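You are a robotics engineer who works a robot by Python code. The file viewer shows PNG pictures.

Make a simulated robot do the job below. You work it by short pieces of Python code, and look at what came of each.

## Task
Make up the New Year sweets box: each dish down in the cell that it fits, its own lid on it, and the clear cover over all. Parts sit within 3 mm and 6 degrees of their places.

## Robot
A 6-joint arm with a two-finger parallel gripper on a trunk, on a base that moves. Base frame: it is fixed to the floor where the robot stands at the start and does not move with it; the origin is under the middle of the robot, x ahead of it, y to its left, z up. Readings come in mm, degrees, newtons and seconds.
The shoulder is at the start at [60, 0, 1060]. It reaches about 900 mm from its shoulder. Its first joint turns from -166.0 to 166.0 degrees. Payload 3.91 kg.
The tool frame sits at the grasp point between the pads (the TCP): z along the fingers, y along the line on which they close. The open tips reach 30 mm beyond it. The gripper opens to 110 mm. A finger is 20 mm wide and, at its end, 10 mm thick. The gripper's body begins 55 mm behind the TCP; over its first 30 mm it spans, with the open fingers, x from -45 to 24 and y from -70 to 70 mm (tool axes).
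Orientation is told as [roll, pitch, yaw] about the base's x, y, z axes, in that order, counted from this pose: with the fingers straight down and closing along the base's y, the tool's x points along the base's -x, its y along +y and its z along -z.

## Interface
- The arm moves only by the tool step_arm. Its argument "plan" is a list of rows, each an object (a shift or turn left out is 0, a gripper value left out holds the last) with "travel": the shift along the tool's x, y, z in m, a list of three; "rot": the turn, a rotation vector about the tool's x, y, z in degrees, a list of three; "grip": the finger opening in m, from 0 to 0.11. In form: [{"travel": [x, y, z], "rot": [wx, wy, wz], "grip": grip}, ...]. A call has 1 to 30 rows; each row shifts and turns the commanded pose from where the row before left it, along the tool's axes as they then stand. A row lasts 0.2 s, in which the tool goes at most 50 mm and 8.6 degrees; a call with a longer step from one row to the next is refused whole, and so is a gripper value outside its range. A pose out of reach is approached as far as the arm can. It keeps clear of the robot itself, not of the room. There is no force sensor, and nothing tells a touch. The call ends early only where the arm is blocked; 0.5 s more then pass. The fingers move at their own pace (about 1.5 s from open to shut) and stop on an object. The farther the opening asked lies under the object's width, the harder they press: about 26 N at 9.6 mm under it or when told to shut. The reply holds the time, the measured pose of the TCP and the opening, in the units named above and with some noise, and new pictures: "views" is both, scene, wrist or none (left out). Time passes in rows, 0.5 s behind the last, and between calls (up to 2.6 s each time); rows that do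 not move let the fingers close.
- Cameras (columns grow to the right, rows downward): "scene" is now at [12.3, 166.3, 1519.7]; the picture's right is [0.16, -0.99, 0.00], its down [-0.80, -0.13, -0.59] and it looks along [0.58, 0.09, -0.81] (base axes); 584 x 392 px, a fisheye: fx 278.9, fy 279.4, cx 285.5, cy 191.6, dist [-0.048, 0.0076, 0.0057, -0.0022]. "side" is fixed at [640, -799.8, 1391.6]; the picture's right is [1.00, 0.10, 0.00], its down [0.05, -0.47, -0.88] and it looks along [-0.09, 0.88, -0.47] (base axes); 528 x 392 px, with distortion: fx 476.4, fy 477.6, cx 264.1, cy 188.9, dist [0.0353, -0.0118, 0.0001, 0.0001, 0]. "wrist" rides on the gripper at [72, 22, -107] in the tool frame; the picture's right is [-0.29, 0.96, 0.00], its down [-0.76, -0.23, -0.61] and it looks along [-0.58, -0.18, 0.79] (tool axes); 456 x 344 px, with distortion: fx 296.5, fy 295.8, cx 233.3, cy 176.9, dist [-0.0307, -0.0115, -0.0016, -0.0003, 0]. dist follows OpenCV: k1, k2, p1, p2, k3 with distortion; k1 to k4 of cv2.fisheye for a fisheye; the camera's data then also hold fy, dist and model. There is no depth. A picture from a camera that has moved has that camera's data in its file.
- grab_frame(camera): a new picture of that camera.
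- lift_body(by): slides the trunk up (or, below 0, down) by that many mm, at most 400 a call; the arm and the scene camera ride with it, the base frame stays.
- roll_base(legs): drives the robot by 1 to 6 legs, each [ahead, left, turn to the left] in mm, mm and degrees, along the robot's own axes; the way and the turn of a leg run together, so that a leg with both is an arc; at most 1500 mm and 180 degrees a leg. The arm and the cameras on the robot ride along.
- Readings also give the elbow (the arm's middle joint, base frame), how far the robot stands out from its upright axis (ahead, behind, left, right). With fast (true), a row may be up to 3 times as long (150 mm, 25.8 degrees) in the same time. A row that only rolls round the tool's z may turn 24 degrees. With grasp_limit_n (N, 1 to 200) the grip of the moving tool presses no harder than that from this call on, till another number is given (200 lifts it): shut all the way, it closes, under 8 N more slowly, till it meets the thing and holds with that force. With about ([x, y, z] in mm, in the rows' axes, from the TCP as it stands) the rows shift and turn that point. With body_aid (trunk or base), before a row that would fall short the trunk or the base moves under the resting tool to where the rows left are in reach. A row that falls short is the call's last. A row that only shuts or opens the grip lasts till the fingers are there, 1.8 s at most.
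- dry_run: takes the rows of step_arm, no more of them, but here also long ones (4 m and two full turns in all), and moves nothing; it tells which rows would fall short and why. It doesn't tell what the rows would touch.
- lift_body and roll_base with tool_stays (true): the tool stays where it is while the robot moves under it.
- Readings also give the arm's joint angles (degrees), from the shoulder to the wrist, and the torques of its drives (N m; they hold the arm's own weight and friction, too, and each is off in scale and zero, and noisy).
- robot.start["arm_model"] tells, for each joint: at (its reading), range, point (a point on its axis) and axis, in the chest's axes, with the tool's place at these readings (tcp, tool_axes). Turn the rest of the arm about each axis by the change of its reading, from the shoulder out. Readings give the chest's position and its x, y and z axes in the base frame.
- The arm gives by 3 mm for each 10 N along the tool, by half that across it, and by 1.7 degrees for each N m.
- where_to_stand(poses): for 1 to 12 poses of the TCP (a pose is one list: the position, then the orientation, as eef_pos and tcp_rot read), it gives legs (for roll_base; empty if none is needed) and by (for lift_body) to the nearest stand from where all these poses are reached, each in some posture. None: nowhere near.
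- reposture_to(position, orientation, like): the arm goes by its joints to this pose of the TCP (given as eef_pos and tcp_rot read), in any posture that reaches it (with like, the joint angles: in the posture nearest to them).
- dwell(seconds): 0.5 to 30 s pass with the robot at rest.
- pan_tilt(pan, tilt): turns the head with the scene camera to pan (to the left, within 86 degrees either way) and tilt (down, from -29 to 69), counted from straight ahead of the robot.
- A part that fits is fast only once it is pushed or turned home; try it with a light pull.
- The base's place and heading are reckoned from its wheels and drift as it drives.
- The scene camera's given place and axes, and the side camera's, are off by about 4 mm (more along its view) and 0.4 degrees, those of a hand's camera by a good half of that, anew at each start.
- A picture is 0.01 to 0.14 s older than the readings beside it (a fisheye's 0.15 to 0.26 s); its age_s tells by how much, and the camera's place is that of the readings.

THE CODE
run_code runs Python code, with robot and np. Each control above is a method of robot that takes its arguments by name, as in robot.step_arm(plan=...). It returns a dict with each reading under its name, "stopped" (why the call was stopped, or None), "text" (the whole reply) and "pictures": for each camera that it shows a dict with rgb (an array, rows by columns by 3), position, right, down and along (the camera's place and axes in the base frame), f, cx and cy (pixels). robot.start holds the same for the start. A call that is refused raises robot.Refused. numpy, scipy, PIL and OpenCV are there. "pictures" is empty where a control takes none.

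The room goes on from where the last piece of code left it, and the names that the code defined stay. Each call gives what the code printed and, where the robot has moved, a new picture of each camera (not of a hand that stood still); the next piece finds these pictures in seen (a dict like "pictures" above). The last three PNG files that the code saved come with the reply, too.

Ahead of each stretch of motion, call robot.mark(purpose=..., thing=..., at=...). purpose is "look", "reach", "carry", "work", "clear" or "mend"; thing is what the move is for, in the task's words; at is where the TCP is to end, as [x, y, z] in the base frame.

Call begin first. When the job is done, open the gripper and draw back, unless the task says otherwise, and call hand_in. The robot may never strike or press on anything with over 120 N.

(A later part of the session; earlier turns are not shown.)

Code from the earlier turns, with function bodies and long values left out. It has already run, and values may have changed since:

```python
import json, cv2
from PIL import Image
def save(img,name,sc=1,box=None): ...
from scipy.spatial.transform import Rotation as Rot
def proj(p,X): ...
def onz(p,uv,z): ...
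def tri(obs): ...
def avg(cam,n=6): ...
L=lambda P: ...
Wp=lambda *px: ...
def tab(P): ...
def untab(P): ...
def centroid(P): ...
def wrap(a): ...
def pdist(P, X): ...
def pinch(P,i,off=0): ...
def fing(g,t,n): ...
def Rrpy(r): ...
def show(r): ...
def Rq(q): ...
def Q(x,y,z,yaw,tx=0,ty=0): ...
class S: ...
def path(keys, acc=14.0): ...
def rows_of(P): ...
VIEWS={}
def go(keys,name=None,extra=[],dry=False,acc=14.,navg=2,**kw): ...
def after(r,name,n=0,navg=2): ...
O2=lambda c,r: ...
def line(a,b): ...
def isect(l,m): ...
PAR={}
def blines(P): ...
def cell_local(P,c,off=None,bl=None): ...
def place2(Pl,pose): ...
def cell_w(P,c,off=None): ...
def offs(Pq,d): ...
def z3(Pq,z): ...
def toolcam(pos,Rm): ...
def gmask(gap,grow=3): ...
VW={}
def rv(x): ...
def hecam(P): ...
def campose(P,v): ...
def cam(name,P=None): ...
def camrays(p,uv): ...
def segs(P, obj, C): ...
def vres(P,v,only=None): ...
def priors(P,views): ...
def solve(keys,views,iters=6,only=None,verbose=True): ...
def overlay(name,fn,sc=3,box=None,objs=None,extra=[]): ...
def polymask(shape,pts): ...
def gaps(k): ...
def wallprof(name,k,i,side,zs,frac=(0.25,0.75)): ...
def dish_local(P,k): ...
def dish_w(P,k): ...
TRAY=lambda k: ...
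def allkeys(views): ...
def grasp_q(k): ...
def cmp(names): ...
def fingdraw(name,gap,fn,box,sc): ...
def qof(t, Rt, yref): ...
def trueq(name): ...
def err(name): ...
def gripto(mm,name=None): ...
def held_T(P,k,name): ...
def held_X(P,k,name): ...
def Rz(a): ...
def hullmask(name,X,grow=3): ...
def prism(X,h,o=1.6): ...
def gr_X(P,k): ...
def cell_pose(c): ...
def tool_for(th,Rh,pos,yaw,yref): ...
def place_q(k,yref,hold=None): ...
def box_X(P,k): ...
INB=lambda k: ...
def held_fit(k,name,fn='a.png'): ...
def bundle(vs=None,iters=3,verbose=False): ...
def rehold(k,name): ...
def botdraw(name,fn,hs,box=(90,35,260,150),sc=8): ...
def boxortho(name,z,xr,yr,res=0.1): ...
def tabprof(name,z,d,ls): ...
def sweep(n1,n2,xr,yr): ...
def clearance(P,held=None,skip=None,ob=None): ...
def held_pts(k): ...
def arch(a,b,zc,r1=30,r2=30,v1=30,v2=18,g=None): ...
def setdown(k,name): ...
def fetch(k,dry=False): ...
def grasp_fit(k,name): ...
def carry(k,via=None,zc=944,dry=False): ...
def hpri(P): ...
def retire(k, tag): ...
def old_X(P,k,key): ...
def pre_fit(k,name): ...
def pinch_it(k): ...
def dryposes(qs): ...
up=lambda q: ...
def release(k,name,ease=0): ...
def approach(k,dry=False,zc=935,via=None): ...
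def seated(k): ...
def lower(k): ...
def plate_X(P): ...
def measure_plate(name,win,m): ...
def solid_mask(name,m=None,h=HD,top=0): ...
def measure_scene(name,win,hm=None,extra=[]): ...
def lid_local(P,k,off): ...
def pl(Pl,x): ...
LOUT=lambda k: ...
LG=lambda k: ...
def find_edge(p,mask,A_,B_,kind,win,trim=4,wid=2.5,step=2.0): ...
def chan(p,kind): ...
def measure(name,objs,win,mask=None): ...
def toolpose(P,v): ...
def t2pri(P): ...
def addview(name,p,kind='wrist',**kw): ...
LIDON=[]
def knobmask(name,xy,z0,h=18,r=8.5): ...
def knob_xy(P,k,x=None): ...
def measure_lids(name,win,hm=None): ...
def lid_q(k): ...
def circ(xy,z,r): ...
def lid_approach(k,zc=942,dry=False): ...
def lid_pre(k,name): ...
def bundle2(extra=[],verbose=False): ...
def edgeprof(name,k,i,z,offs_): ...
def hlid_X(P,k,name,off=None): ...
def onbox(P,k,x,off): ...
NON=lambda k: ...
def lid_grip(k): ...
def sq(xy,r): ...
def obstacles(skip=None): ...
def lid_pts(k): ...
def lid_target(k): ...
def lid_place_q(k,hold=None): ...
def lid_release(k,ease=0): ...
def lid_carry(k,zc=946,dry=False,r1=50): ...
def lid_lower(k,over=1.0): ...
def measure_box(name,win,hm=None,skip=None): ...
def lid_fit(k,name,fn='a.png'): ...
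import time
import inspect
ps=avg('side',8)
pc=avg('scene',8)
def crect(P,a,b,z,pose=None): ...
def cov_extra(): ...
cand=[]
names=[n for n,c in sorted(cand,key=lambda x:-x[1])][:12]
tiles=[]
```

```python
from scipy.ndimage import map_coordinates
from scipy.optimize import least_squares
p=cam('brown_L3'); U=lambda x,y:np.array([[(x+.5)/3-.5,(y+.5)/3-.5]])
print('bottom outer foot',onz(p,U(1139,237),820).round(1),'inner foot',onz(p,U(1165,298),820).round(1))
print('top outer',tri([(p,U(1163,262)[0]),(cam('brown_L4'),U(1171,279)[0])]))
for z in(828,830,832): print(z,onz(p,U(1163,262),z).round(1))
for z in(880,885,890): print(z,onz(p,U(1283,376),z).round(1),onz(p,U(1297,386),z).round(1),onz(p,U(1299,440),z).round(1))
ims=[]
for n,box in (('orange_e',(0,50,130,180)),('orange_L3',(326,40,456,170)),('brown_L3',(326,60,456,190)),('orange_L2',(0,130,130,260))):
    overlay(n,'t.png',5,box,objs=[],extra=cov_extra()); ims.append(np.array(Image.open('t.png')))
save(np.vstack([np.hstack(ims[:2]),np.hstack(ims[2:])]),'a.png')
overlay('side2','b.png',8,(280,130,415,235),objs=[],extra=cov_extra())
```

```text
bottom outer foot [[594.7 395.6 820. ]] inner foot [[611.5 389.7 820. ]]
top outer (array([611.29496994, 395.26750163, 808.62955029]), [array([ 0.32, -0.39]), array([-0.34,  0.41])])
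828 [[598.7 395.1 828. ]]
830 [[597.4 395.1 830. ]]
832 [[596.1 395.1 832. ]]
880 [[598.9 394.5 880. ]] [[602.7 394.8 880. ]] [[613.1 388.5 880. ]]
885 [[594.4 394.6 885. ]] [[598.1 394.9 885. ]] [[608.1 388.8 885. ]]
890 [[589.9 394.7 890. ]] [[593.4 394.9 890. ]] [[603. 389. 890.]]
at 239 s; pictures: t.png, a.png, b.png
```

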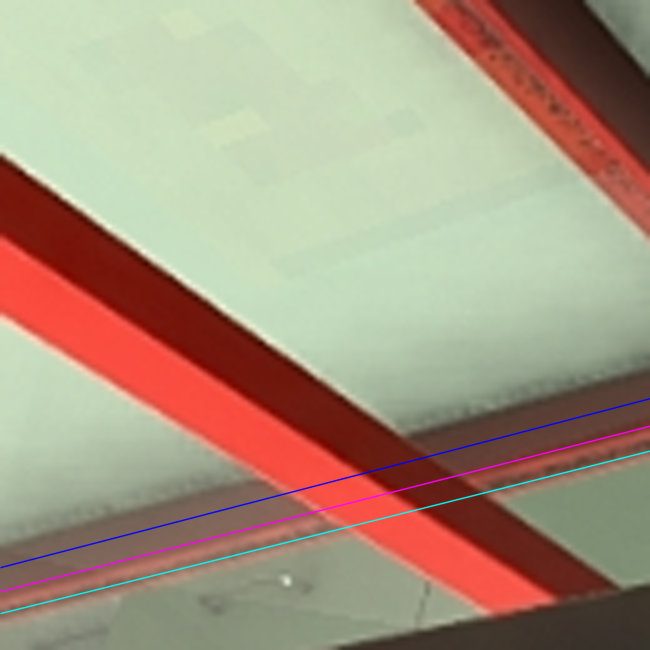

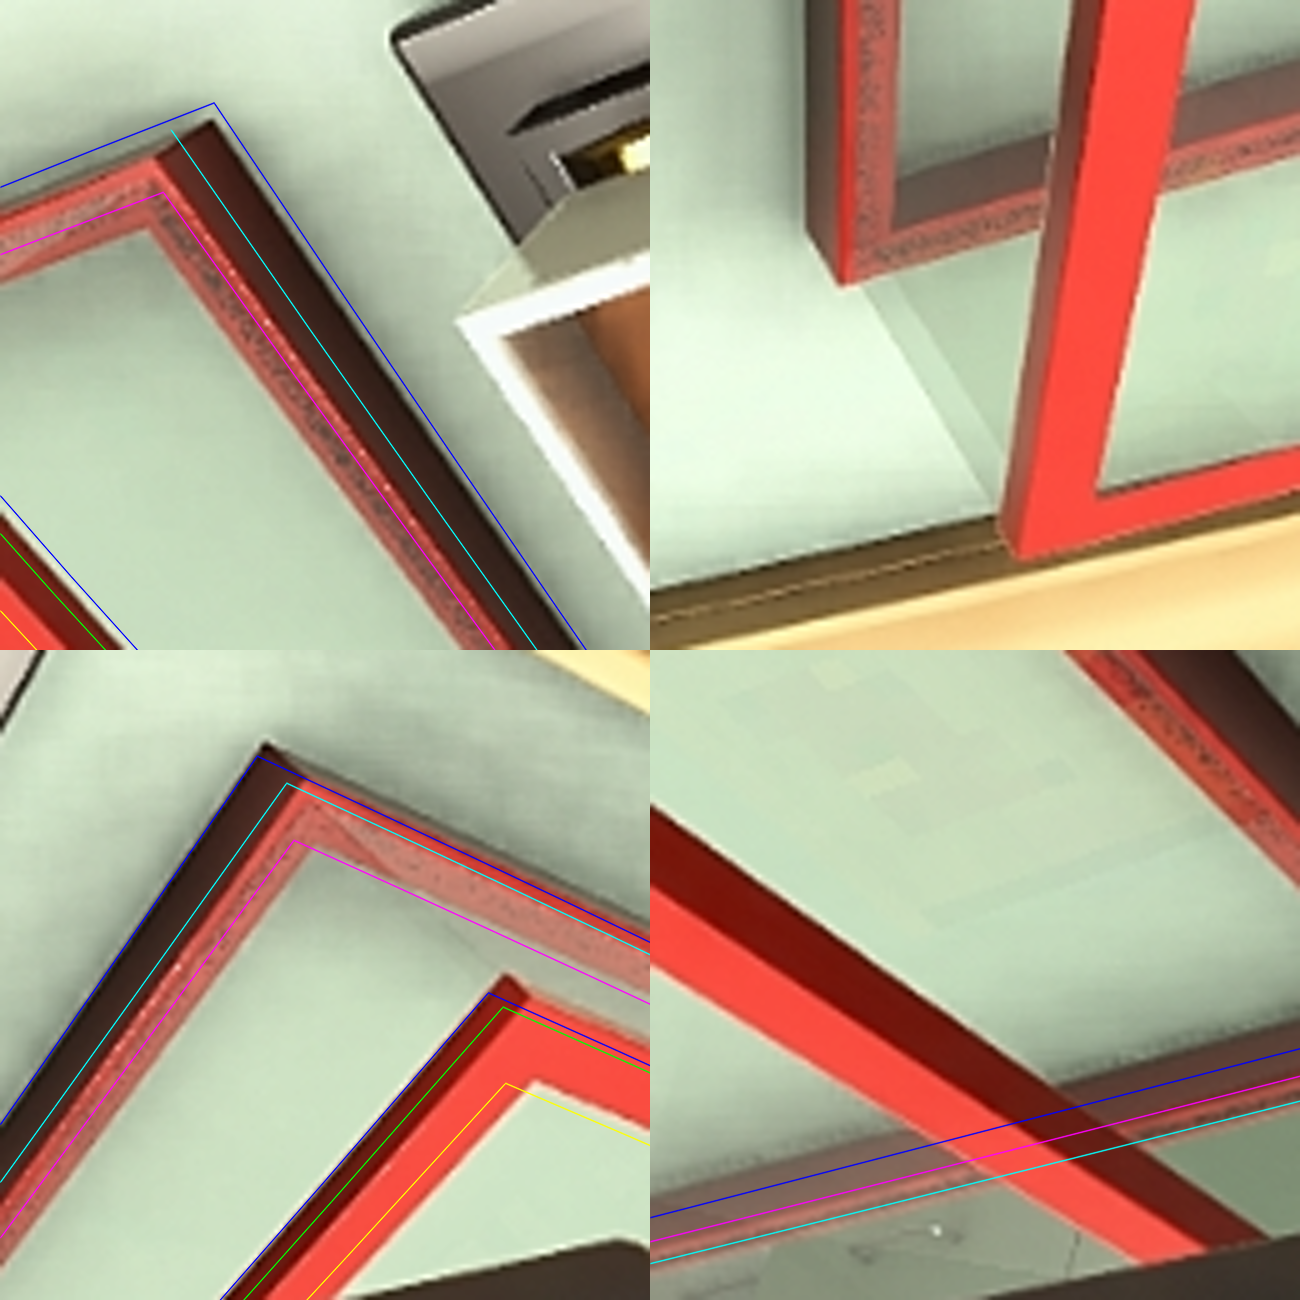

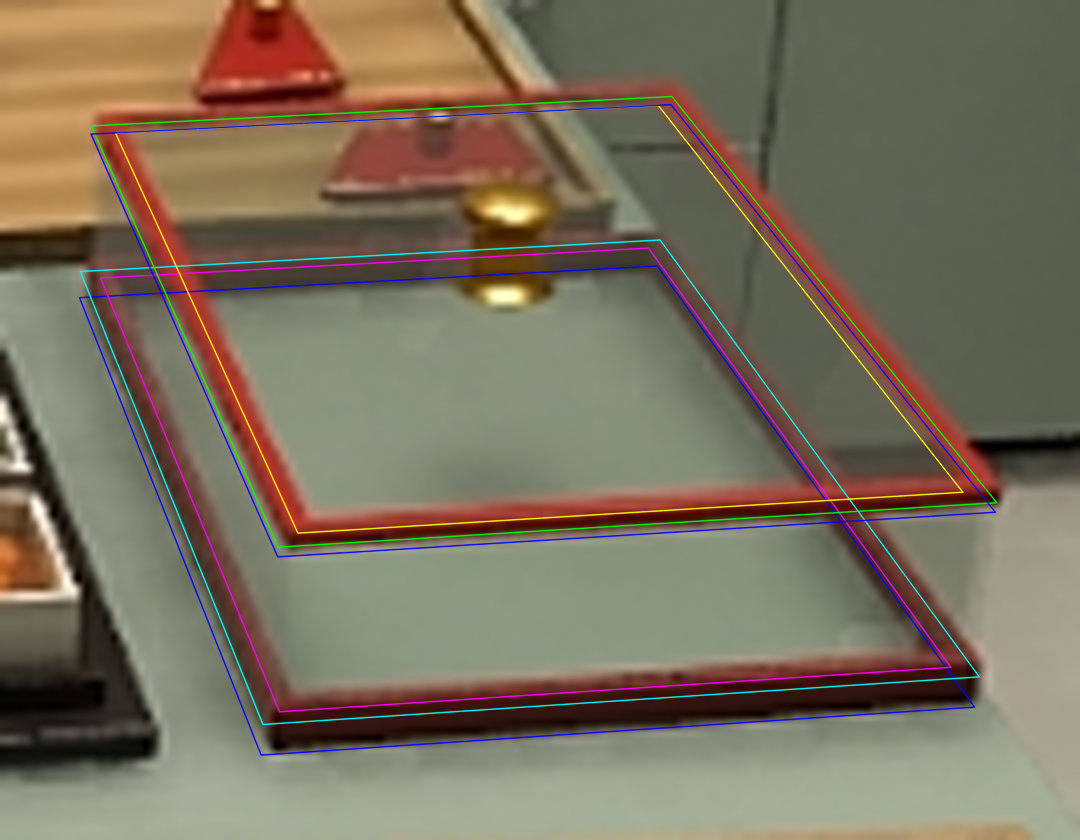

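```python
def Rzz(d): return Rot.from_euler('z',d,degrees=True).as_matrix()
SG=np.array([[-1,-1],[1,-1],[1,1],[-1,1]],float)
def cov_edges(sh,t,Rm,C):
    # sh=[a,b,wb,hb,a2,b2,wt,z2,z3]; returns 16 silhouette edges (A,B,centre of the bar), keyed
    a,b,wb,hb,a2,b2,wt,z2,z3_=sh; out={}
    for fi,(aa,bb,w,zl,zh) in enumerate(((a,b,wb,0,hb),(a2,b2,wt,z2,z3_))):
        rs=[np.c_[SG*[aa-o,bb-o],np.full(4,z)]@Rm.T+t for o,z in((0,zl),(0,zh),(w,zh),(w,zl))]
        for i in range(4):
            E=[(r_[i],r_[(i+1)%4]) for r_ in rs]; d=E[0][1]-E[0][0]; d/=np.linalg.norm(d); mid=np.mean([e[0]+e[1] for e in E],0)/2
            n=np.cross(d,mid-C); n/=np.linalg.norm(n); f=np.cross(n,d)
            ang=[((e[0]-C)@n)/abs((e[0]-C)@f) for e in E]
            for s_,j in((0,int(np.argmin(ang))),(1,int(np.argmax(ang)))): out[(fi,i,s_)]=(E[j][0],E[j][1],mid)
    return out
def cov_find(p,mask,A_,B_,mid,win,step=2.,green=True):
    C=p['position']; X=np.linspace(A_,B_,400); L=np.linalg.norm(B_-A_); s=np.linspace(0,L,400); X=X[(s>9)&(s<L-9)]
    d=X-C; X=X[(d@p['along'])/np.linalg.norm(d,axis=1)>(0.62 if p['model']!='fisheye' else 0.2)]
    if len(X)<3: return np.zeros((0,2))
    uv=proj(p,X); dd=(B_-A_)/L; tg=proj(p,X+dd*0.5)-uv; tg/=np.linalg.norm(tg,axis=1)[:,None]; nr=np.c_[-tg[:,1],tg[:,0]]
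    off=mid-A_-((mid-A_)@dd)*dd; nr*=-np.sign(((proj(p,X+off)-uv)*nr).sum(1))[:,None]
    arc=np.r_[0,np.cumsum(np.linalg.norm(np.diff(uv,axis=0),axis=1))]; idx=np.unique(np.searchsorted(arc,np.arange(0,arc[-1],step)))
    im=p.get('rgbf',p['rgb']).astype(float); H,W=im.shape[:2]; ts=np.arange(-win-2.5,win+2.51,0.25); res=[]
    for i in idx:
        P_=uv[i]+ts[:,None]*nr[i]
        if P_.min()<1 or P_[:,0].max()>W-2 or P_[:,1].max()>H-2 or mask[P_[:,1].round().astype(int),P_[:,0].round().astype(int)].any(): continue
        pr=np.mean([[map_coordinates(im[...,c],(P_+k*tg[i])[:,::-1].T,order=1) for c in range(3)] for k in(-1,0,1)],0)
        g=np.zeros(len(ts)); g[3:-3]=pr[1][6:]-pr[1][:-6]; g[np.abs(ts)>win]=0; j=int(np.argmax(g))
        if g[j]<18 or abs(ts[j])>win-0.2: continue
        o=pr[:,j+8]; n_=pr[:,j-6]
        if (green and o[1]<o[0]+1) or n_[0]<n_[1]+6: continue
        w=np.maximum(np.diff(pr[1])[j-5:j+5],0); res.append(uv[i]+nr[i]*((w*(ts[j-5:j+5]+0.125)).sum()/w.sum()))
    return np.array(res).reshape(-1,2)
def cov_meas(name,sh,t,Rm,win,mask=None,green=True):
    p=cam(name); m=VW[name]['mask'] if mask is None else VW[name]['mask']|mask; M={}
    for k,(A_,B_,mid) in cov_edges(sh,t,Rm,p['position']).items():
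        uv=cov_find(p,m,A_,B_,mid,win,green=green)
        if len(uv)>3: M[k]=(uv,camrays(p,uv))
    return M
def cov_res(M,sh,t,Rm,C,Rc,f,bias=0):
    E=cov_edges(sh,t,Rm,C); out=[np.zeros(0)]
    for k,(uv,r) in M.items():
        a,b,mid=E[k]; n=np.cross(a-C,b-C); n/=np.linalg.norm(n); n*=-np.sign(n@(mid-C)); out.append(f*(r@(n@Rc))/np.linalg.norm(r,axis=1)-bias)
    return np.concatenate(out)
def cov_draw(name,fn,sh,t,Rm,M,sc=3,box=None,extra=[]):
    p=cam(name); box=box or (0,0,p['rgb'].shape[1],p['rgb'].shape[0])
    overlay(name,fn,sc,box,objs=[],extra=extra); im=np.array(Image.open(fn)); T=lambda uv:(((uv-box[:2]+.5)*sc-.5)*16).round().astype(np.int32)
    for k,(a,b,mid) in cov_edges(sh,t,Rm,p['position']).items():
        X=np.linspace(a,b,60); d=X-p['position']; X=X[(d@p['along'])/np.linalg.norm(d,axis=1)>0.6]
        if len(X)>1: cv2.polylines(im,[T(proj(p,X))],False,(0,90,255),1,cv2.LINE_AA,4)
        for q in T(M[k][0]) if k in M else []: cv2.circle(im,tuple(int(x) for x in q),20,(255,255,0),-1,cv2.LINE_AA,4)
    Image.fromarray(im).save(fn); return im
CV=['tan_d','tan_e','tan_f','green_e','brown_e','orange_e','orange_f','orange_L1','orange_L2','orange_L3','orange_L4','green_L3','green_L4','brown_L3','brown_L4','tan_L3','tan_L4','side2','side0','sc0','sc1','sc3']
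xc=np.array([728.5,274.,820,13.0, 102.,147.,6.,12.,102.,147.,8.,65.,70.]); xc0=xc.copy()
def cov_fit(xc,views,win):
    Ms={n:cov_meas(n,xc[4:],xc[:3],Rzz(xc[3]),win*(1 if VW[n]['kind']=='wrist' else 0.45)+(0 if VW[n]['kind']=='wrist' else 0.7)) for n in views}; cp={n:campose(PAR,VW[n]) for n in views}
    def f(z):
        x=z[:13]; return np.concatenate([cov_res(Ms[n],x[4:],x[:3],Rzz(x[3]),*cp[n],VW[n]['p']['f'],z[13 if VW[n]['kind']=='wrist' else 14 if n.startswith('side') else 15])*(1 if VW[n]['kind']=='wrist' else 0.7) for n in views]+[(x-xc0)/np.array([10,10,0.5,3,5,5,3,3,5,5,3,6,6])*0.3,z[13:]/0.3])
    r=least_squares(f,np.r_[xc,0,0,0],loss='soft_l1',f_scale=0.3); x=r.x[:13]
    return x,Ms,r.x[13:]
for win in(8,5,3,2):
    xc,Ms,bb=cov_fit(xc,CV,win); print(xc.round(2),bb.round(2))
for n in CV:
    e=cov_res(Ms[n],xc[4:],xc[:3],Rzz(xc[3]),*campose(PAR,VW[n]),VW[n]['p']['f']); print(n,len(e),np.round(np.median(np.abs(e)),2) if len(e) else '',{k:len(v[0]) for k,v in Ms[n].items()} if 0 else '',end='; ')
ims=[cov_draw(n,'a.png',xc[4:],xc[:3],Rzz(xc[3]),Ms[n],5,box) for n,box in (('orange_e',(0,50,130,180)),('orange_L3',(326,40,456,170)),('brown_L3',(326,60,456,190)),('orange_L2',(0,130,130,260)))]
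save(np.vstack([np.hstack(ims[:2]),np.hstack(ims[2:])]),'a.png')
cov_draw('side2','b.png',xc[4:],xc[:3],Rzz(xc[3]),Ms['side2'],8,(280,130,415,235));
cov_draw('sc3','c.png',xc[4:],xc[:3],Rzz(xc[3]),Ms['sc3'],8,(335,110,455,190));
```

```text
[730.36 275.03 816.57  13.11 103.9  148.32   7.49  13.47 102.35 146.68   7.76  63.87  69.28] [-0.2  -0.22 -0.08]
[730.37 275.04 816.51  13.1  103.94 148.34   7.56  13.57 102.17 146.51   7.76  63.56  69.17] [-0.27 -0.25 -0.09]
[730.33 275.03 816.52  13.1  103.92 148.37   7.6   13.56 102.14 146.51   7.82  63.53  69.09] [-0.29 -0.27 -0.12]
[730.39 275.14 816.47  13.1  103.89 148.17   7.41  13.6  102.19 146.4    7.69  63.65  69.16] [-0.18 -0.21 -0.11]
tan_d 117 0.07 ; tan_e 108 0.17 ; tan_f 61 0.06 ; green_e 150 0.17 ; brown_e 76 0.08 ; orange_e 290 0.25 ; orange_f 227 0.15 ; orange_L1 400 0.36 ; orange_L2 342 0.47 ; orange_L3 193 0.2 ; orange_L4 179 0.21 ; green_L3 79 0.18 ; green_L4 71 0.14 ; brown_L3 207 0.16 ; brown_L4 179 0.16 ; tan_L3 276 0.16 ; tan_L4 214 0.17 ; side2 233 0.79 ; side0 236 0.12 ; sc0 216 0.19 ; sc1 247 0.23 ; sc3 74 0.18 ;
at 239 s; pictures: a.png, b.png, c.png
```

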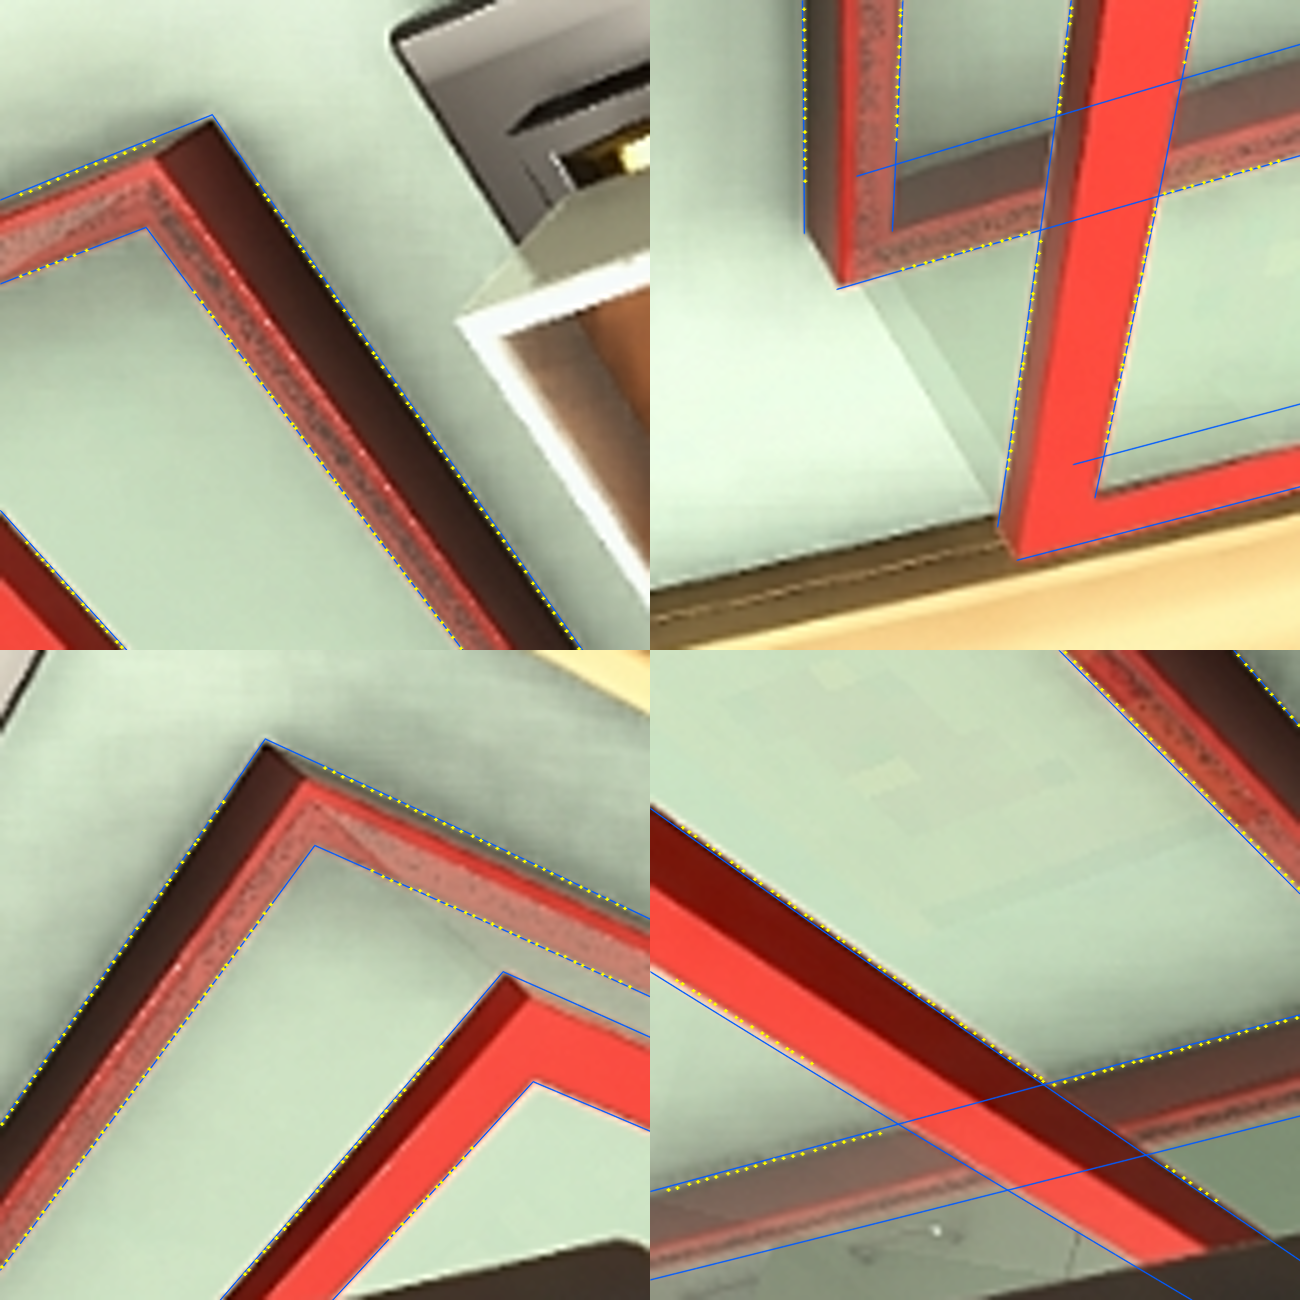

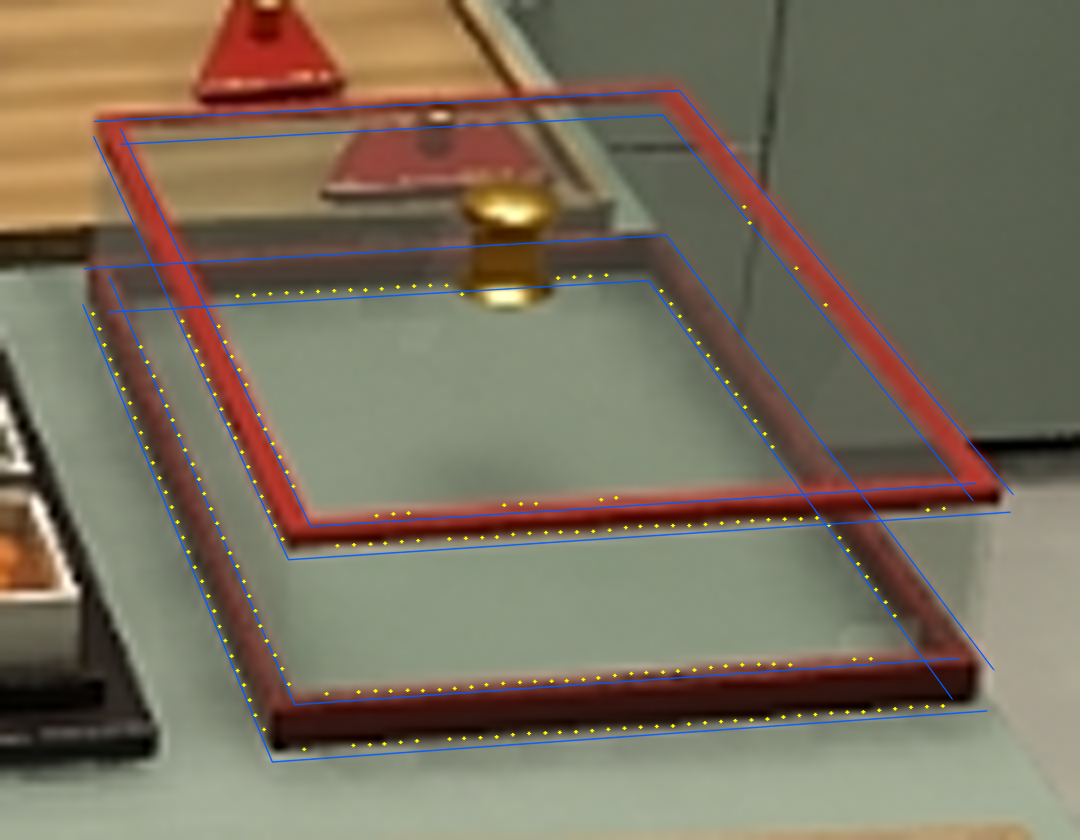

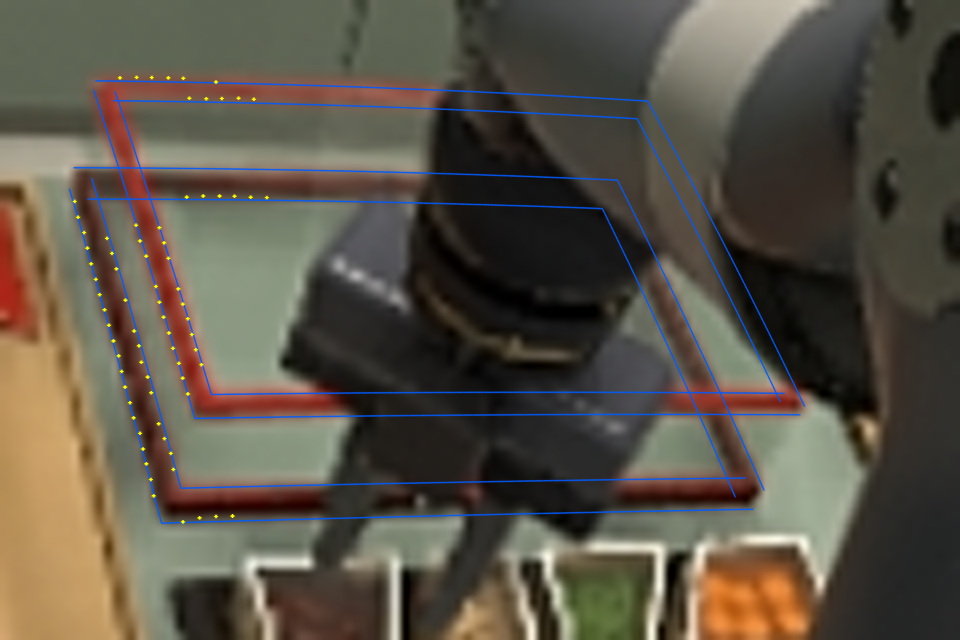

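```python
def cov_rings(sh):
    a,b,wb,hb,a2,b2,wt,z2,z3_=sh
    return [[np.c_[SG*[a-o,b-o],np.full(4,z)] for o,z in((0,0),(0,hb),(wb,hb),(wb,0))],[np.c_[SG*[a2-o,b2-o],np.full(4,z)] for o,z in((0,z2),(0,z3_),(wt,z3_),(wt,z3_-0.8))]]
def cov_edges(sh,t,Rm,C):
    out={}
    for fi,rs in enumerate(cov_rings(sh)):
        rs=np.array(rs)@Rm.T+t
        for i in range(4):
            A_=rs[:,i]; B_=rs[:,(i+1)%4]; d=B_[0]-A_[0]; d/=np.sqrt(d@d); mid=(A_+B_).mean(0)/2
            u=mid-C; f=u-(u@d)*d; f/=np.sqrt(f@f); n=np.array([d[1]*f[2]-d[2]*f[1],d[2]*f[0]-d[0]*f[2],d[0]*f[1]-d[1]*f[0]])
            ang=((A_-C)@n)/((A_-C)@f)
            for s_,j in((0,int(np.argmin(ang))),(1,int(np.argmax(ang)))): out[(fi,i,s_)]=(A_[j],B_[j],mid)
            if (C-mid)@np.cross(d,Rm[:,2])>12 and fi==0: out[(fi,i,2)]=(A_[1],B_[1],(A_[0]+B_[0])/2)
    return out
def cov_find(p,mask,A_,B_,mid,win,step=2.,green=True,ch=1):
    C=p['position']; X=np.linspace(A_,B_,400); L=np.linalg.norm(B_-A_); s=np.linspace(0,L,400); X=X[(s>9)&(s<L-9)]
    d=X-C; X=X[(d@p['along'])/np.linalg.norm(d,axis=1)>(0.62 if p['model']!='fisheye' else 0.2)]
    if len(X)<3: return np.zeros((0,2))
    uv=proj(p,X); dd=(B_-A_)/L; tg=proj(p,X+dd*0.5)-uv; tg/=np.linalg.norm(tg,axis=1)[:,None]; nr=np.c_[-tg[:,1],tg[:,0]]
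    off=mid-A_-((mid-A_)@dd)*dd; nr*=-np.sign(((proj(p,X+off)-uv)*nr).sum(1))[:,None]
    arc=np.r_[0,np.cumsum(np.linalg.norm(np.diff(uv,axis=0),axis=1))]; idx=np.unique(np.searchsorted(arc,np.arange(0,arc[-1],step)))
    im=p.get('rgbf',p['rgb']).astype(float); H,W=im.shape[:2]; ts=np.arange(-win-2.5,win+2.51,0.25); res=[]; chs=[np.ascontiguousarray(im[...,c]) for c in range(3)]
    for i in idx:
        P_=uv[i]+ts[:,None]*nr[i]
        if P_.min()<1 or P_[:,0].max()>W-2 or P_[:,1].max()>H-2 or mask[P_[:,1].round().astype(int),P_[:,0].round().astype(int)].any(): continue
        PP=np.concatenate([P_+k*tg[i] for k in(-1,0,1)])[:,::-1].T; pr=np.array([map_coordinates(c,PP,order=1).reshape(3,-1).mean(0) for c in chs])
        g=np.zeros(len(ts)); g[3:-3]=pr[ch][6:]-pr[ch][:-6]; g[np.abs(ts)>win]=0; j=int(np.argmax(g))
        if g[j]<(18 if ch==1 else 35) or abs(ts[j])>win-0.2: continue
        o=pr[:,j+8]; n_=pr[:,j-6]
        if ch==1 and((green and o[1]<o[0]+1) or n_[0]<n_[1]+6): continue
        if ch==0 and pr[0,j+4]<pr[1,j+4]+50: continue
        w=np.maximum(np.diff(pr[ch])[j-5:j+5],0); res.append(uv[i]+nr[i]*((w*(ts[j-5:j+5]+0.125)).sum()/w.sum()))
    return np.array(res).reshape(-1,2)
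def cov_meas(name,sh,t,Rm,win,mask=None,green=True):
    p=cam(name); m=VW[name]['mask'] if mask is None else VW[name]['mask']|mask; M={}
    for k,(A_,B_,mid) in cov_edges(sh,t,Rm,p['position']).items():
        if k[2]==2 and VW[name]['kind']!='wrist': continue
        uv=cov_find(p,m,A_,B_,mid,win,green=green,ch=0 if k[2]==2 else 1)
        if len(uv)>3: M[k]=(uv,camrays(p,uv))
    return M
def cov_res(M,sh,t,Rm,C,Rc,f,bias=0):
    E=cov_edges(sh,t,Rm,C); out=[np.zeros(0)]
    for k,(uv,r) in M.items():
        if k not in E: out.append(np.zeros(len(r))); continue
        a,b,mid=E[k]; n=np.cross(a-C,b-C); n/=np.linalg.norm(n); n*=-np.sign(n@(mid-C)); out.append(f*(r@(n@Rc))/np.linalg.norm(r,axis=1)-bias*(k[2]<2))
    return np.concatenate(out)
CV=[n for n in CV if n not in('side2','sc3')]
def cov_fit2(xc,views,win,D):
    Ms={n:cov_meas(n,xc[4:],xc[:3],Rzz(xc[3]),win) for n in views}; cp={n:campose(PAR,VW[n]) for n in views}; nv=len(views)
    def fv(z,i):
        n=views[i]; x=z[:13]; d=z[16+6*i:22+6*i]; w=VW[n]['kind']=='wrist'; C,Rc=cp[n]; piv=np.array([500.,220,860]) if not n.startswith('orange_L') or n[-1] in '34' else np.array([690.,490,835]); Rd=rv(d[3:])
        e=cov_res(Ms[n],x[4:],x[:3],Rzz(x[3]),Rd@(C-piv)+piv+d[:3],Rd@Rc,VW[n]['p']['f'],z[13 if w else 14 if n.startswith('side') else 15])*0.5
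        return np.r_[e,d/([.3,.3,.3,.12,.12,.12] if w else [.7,.7,.7,.2,.2,.2])*0.3]
    z=np.r_[xc,0,0,0,D]
    for it in range(5):
        rs=[fv(z,i) for i in range(nv)]; J=[];R_=[]
        for i in range(nv):
            Ji=np.zeros((len(rs[i]),len(z))); w=1/np.sqrt(1+(rs[i]/0.12)**2); w[-6:]=1
            for j in list(range(16))+list(range(16+6*i,22+6*i)):
                z2=z.copy(); z2[j]+=1e-3; Ji[:,j]=(fv(z2,i)-rs[i])/1e-3
            J.append(Ji*w[:,None]); R_.append(rs[i]*w)
        sg=np.r_[10,10,1.,3,5,5,3,3,5,5,3,6,6,.3,.3,.3]; Jp=np.zeros((16,len(z))); Jp[range(16),range(16)]=0.3/sg
        J=np.vstack(J+[Jp]); R_=np.concatenate(R_+[(z[:16]-np.r_[xc0,0,0,0])*0.3/sg]); H=J.T@J; z=z-np.linalg.solve(H,J.T@R_)
    print((z[:16]).round(2)); S.csd=0.3*np.sqrt(np.diag(np.linalg.inv(H)))[:16]
    return z[:13],Ms,z[16:],{n:round(float(np.median(np.abs(rs[i][:-6]))*2),2) for i,n in enumerate(views)}
t0=time.time(); D=np.zeros(6*len(CV))
for win in(3,2.5): xc,Ms,D,rr=cov_fit2(xc,CV,win,D)
print(S.csd.round(2),rr,time.time()-t0); print({n:D[6*i:6*i+6].round(1).tolist() for i,n in enumerate(CV)})
print({k:PAR[k].round(2) for k in('box','half','zf','hf','w','plate','zr')})
save(VW['side0']['p']['rgb'],'a.png',20,(325,145,365,175)); save(pc['rgb'],'b.png',20,(380,125,410,150))
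```

```text
[730.21 275.24 816.91  13.12 103.58 147.72   6.71  13.37 102.18 146.56   7.36  63.74  68.81   0.26  -0.    -0.04]
[730.21 275.24 816.91  13.13 103.57 147.73   6.71  13.38 102.18 146.56   7.36  63.74  68.8    0.25  -0.    -0.04]
[0.25 0.15 0.26 0.04 0.16 0.13 0.07 0.1  0.2  0.19 0.12 0.16 0.16 0.07 0.05 0.04] {'tan_d': 0.07, 'tan_e': 0.08, 'tan_f': 0.07, 'green_e': 0.04, 'brown_e': 0.07, 'orange_e': 0.04, 'orange_f': 0.03, 'orange_L1': 0.05, 'orange_L2': 0.05, 'orange_L3': 0.07, 'orange_L4': 0.06, 'green_L3': 0.09, 'green_L4': 0.05, 'brown_L3': 0.05, 'brown_L4': 0.05, 'tan_L3': 0.06, 'tan_L4': 0.08, 'side0': 0.08, 'sc0': 0.17, 'sc1': 0.19} 9.930585622787476
{'tan_d': [0.1, 0.0, 0.1, -0.0, -0.0, 0.0], 'tan_e': [0.1, 0.1, 0.1, 0.0, -0.0, -0.0], 'tan_f': [0.0, 0.1, 0.1, 0.1, -0.0, -0.0], 'green_e': [0.0, 0.0, 0.0, -0.0, 0.0, -0.0], 'brown_e': [-0.0, -0.0, -0.0, 0.0, -0.0, -0.0], 'orange_e': [-0.1, -0.1, -0.0, -0.1, 0.0, 0.0], 'orange_f': [-0.0, 0.0, 0.1, -0.1, -0.0, 0.1], 'orange_L1': [0.1, 0.1, -0.2, -0.1, -0.1, -0.0], 'orange_L2': [-0.1, -0.3, 0.3, 0.0, 0.0, -0.1], 'orange_L3': [-0.0, 0.0, -0.1, 0.0, -0.0, -0.0], 'orange_L4': [-0.0, 0.0, 0.0, 0.0, 0.0, -0.0], 'green_L3': [0.0, 0.0, 0.0, -0.0, -0.0, 0.1], 'green_L4': [0.0, 0.0, 0.0, -0.0, 0.0, 0.0], 'brown_L3': [0.0, 0.1, -0.1, -0.1, -0.0, 0.0], 'brown_L4': [0.1, -0.0, -0.1, -0.1, -0.1, 0.0], 'tan_L3': [-0.1, -0.0, -0.0, -0.0, 0.0, 0.0], 'tan_L4': [-0.1, -0.0, 0.0, -0.0, 0.0, 0.0], 'side0': [0.1, 0.2, 0.0, -0.0, -0.1, -0.0], 'sc0': [0.0, 0.1, 0.1, 0.0, -0.0, 0.0], 'sc1': [-0.1, -0.1, 0.2, 0.1, -0.1, -0.0]}
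{'box': array([489.5 , 218.9 ,   0.25]), 'half': array([ 94.89, 139.92]), 'zf': array([828.42]), 'hf': array([7.27]), 'w': array([6.11]), 'plate': array([107.82, 152.9 , 826.94]), 'zr': array([857.73])}
at 239 s; pictures: a.png, b.png
```

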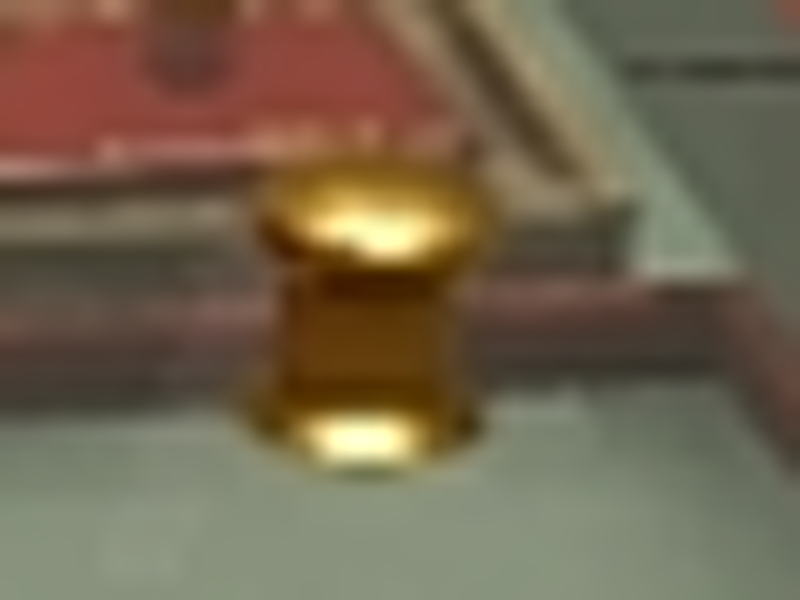

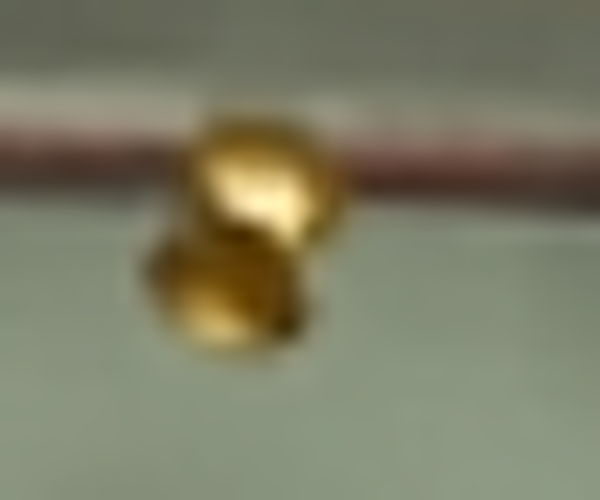

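```python
CK=xc[:2]+Rzz(xc[3])[:2,0]*-0.4
print('knob',[tri([(cam('side0'),np.array([325+u/20-.5,145+v/20-.5])),(cam('sc3'),np.array([380+u2/20-.5,125+v2/20-.5]))]) for u,v,u2,v2 in((375,215,265,185),(362,412,226,292))])
def cov_q(yaw,lean,c=None,z=922.5):
    c=CK if c is None else c; o=np.array([np.cos(np.radians(yaw)),np.sin(np.radians(yaw))])*np.tan(np.radians(-lean))*16
    return Q(*(c-o),z,yaw,0,lean)
for yaw,lean in((-7,-6),(-7,-9),(-7,-12),(10,-9),(10,-12),(10,-15),(25,-12),(25,-15),(-30,-12),(-30,-15)):
    g=cov_q(yaw,lean); print(yaw,lean,dryposes([Q(*S.q[:2],960,S.q[3]),g+[0,0,40,0,0,0],g,g+[0,0,90,0,0,0]])[:260])
hc,hR=hecam(PAR); tiles=[]
for yaw,lean in((-30,-12),(-7,-12),(10,-12),(25,-12)):
    g=cov_q(yaw,lean); Rt=Rq(g); p=dict(cam('tan_L4')); Rc=Rt@hR; p.update(position=g[:3]+Rt@hc,right=Rc[:,0],down=Rc[:,1],along=Rc[:,2])
    im=np.full((344,456,3),200,np.uint8); 
    for k,(a,b,mid) in cov_edges(xc[4:],xc[:3],Rzz(xc[3]),p['position']).items():
        X=np.linspace(a,b,60); d=X-p['position']; X=X[(d@p['along'])/np.linalg.norm(d,axis=1)>0.6]
        if len(X)>1: cv2.polylines(im,[proj(p,X).round().astype(np.int32)],False,(255,0,0) if k[0] else (100,0,0),1)
    im[gmask(26)]=60; tiles.append(im)
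save(np.vstack([np.hstack(tiles[:2]),np.hstack(tiles[2:])]),'a.png')
```

```text
knob [(array([729.26293224, 275.99962069, 911.28037837]), [array([ 0.1, -0.1]), array([0.01, 0.09])]), (array([729.80674355, 275.98782676, 884.7306215 ]), [array([ 0.09, -0.09]), array([0.01, 0.09])])]
-7 -6 every row is in reach
-7 -9 every row is in reach
-7 -12 every row is in reach
10 -9 every row is in reach
10 -12 every row is in reach
10 -15 every row is in reach
25 -12 every row is in reach
25 -15 every row is in reach
-30 -12 every row is in reach
-30 -15 every row is in reach
at 239 s; pictures: scene, wrist, side, a.png
```

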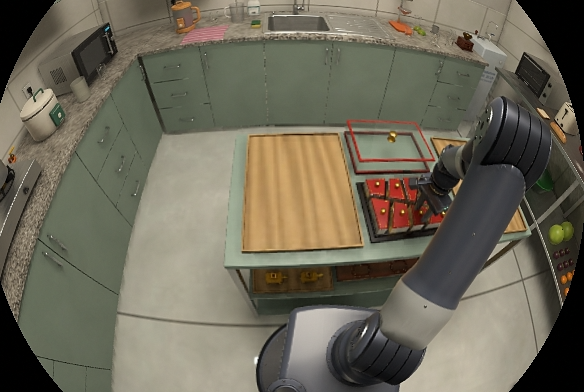

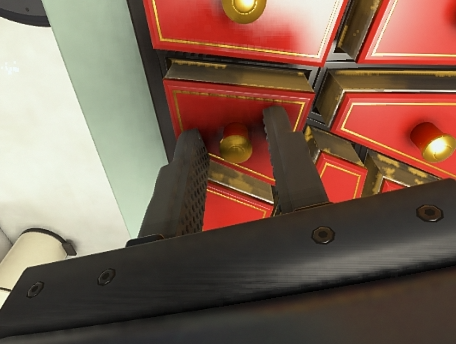

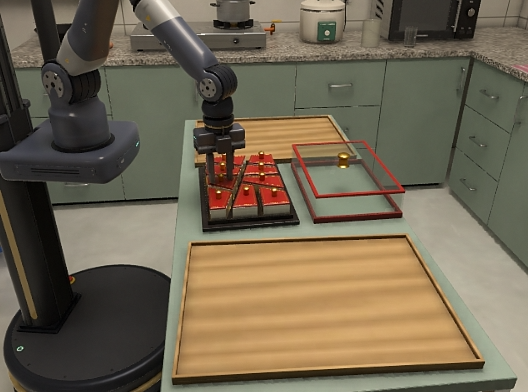

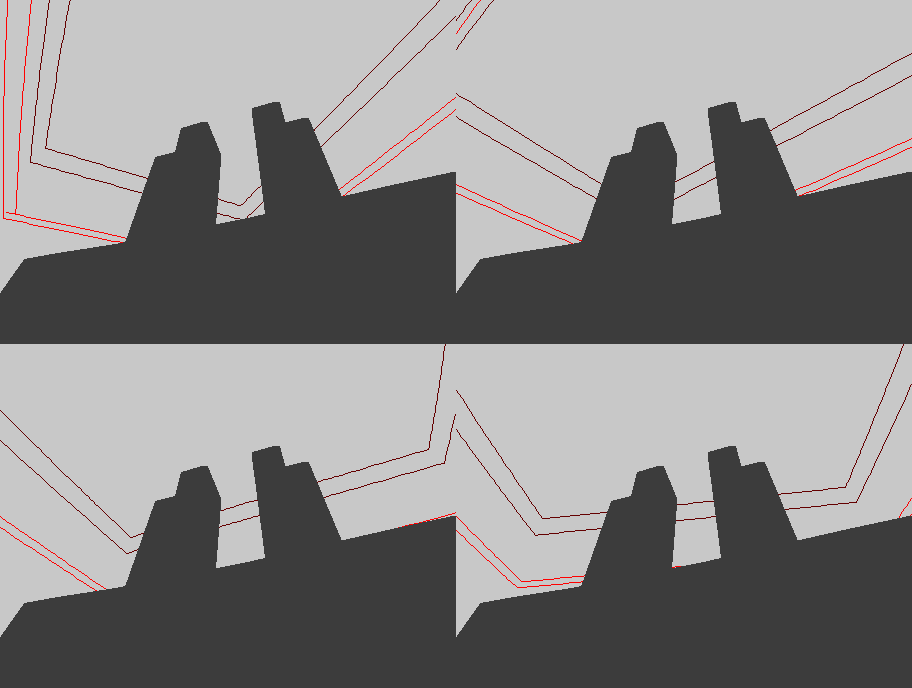

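```python
CK=np.array([729.7,275.5]); EC=np.array([-1.0,1.2,0.3,0,0,0.])
gC=cov_q(-28,-15)-EC; pre=gC+[0,0,32,0,0,0]
a1=S.q.copy(); a1[2]=955; b1=pre.copy(); b1[2]=968
ks=[dict(q=a1,r=30,v=30),dict(q=b1,r=40,g=50),dict(q=pre,v=18)]
P=path(ks); print(len(P)-1,clearance(P[2:])); print(P[:,[0,1,2,3,5,6]].round(0))
t=robot.dry_run(plan=rows_of(P))['text']; print(t)
if 'every row is in reach' in t:
    robot.mark(purpose='reach',thing='clear cover',at=[float(x) for x in gC[:3]])
    r=go(ks,'cov_1',navg=3); addview('cov_1',VIEWS['cov_1']); print('true-cmd',err('cov_1').round(2))
    M=cov_meas('cov_1',xc[4:],xc[:3],Rzz(xc[3]),4,green=False)
    cov_draw('cov_1','a.png',xc[4:],xc[:3],Rzz(xc[3]),M,3,extra=[(np.c_[CK+14.5*np.c_[np.cos(np.arange(24)*np.pi/12),np.sin(np.arange(24)*np.pi/12)],np.full(24,z)],(0,255,0)) for z in(885.7,911.3)]);
```

```text
11 {'knob lotus': 16.0, 'coverknob': 4.6}
[[439. 196. 900. -64.   0.  32.]
 [439. 196. 908. -64.   0.  32.]
 [440. 196. 929. -64.   0.  32.]
 [457. 201. 955. -61.  -1.  33.]
 [500. 213. 958. -56.  -3.  36.]
 [543. 225. 960. -51.  -5.  38.]
 [586. 237. 962. -45.  -8.  41.]
 [629. 249. 964. -40. -10.  44.]
 [672. 261. 966. -35. -12.  47.]
 [705. 270. 966. -31. -14.  49.]
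 [724. 276. 961. -28. -15.  50.]
 [727. 276. 954. -28. -15.  50.]]
every row is in reach
cov_1 rows 11 t 242.2 cmd [726.9 276.3 954.2 -28.    0.  -15. ] meas [724.4, 282.8, 956.2] [0.0, -14.9, -27.9] gap 50.4 q [5.7, 67.1, 0.0, 30.4, -6.2, 68.8, 24.7] chest [-32.2, 359.7, 1059.8]
   cam in cmd tool frame [  75.7   25.3 -110.5] [-0.5815 -0.1759  0.7944] [-0.2893  0.9573  0.0001]
true-cmd [ 0.07 -1.37  2.3  -0.02  0.1   0.08]
at 242 s; pictures: scene, wrist, side, a.png
```

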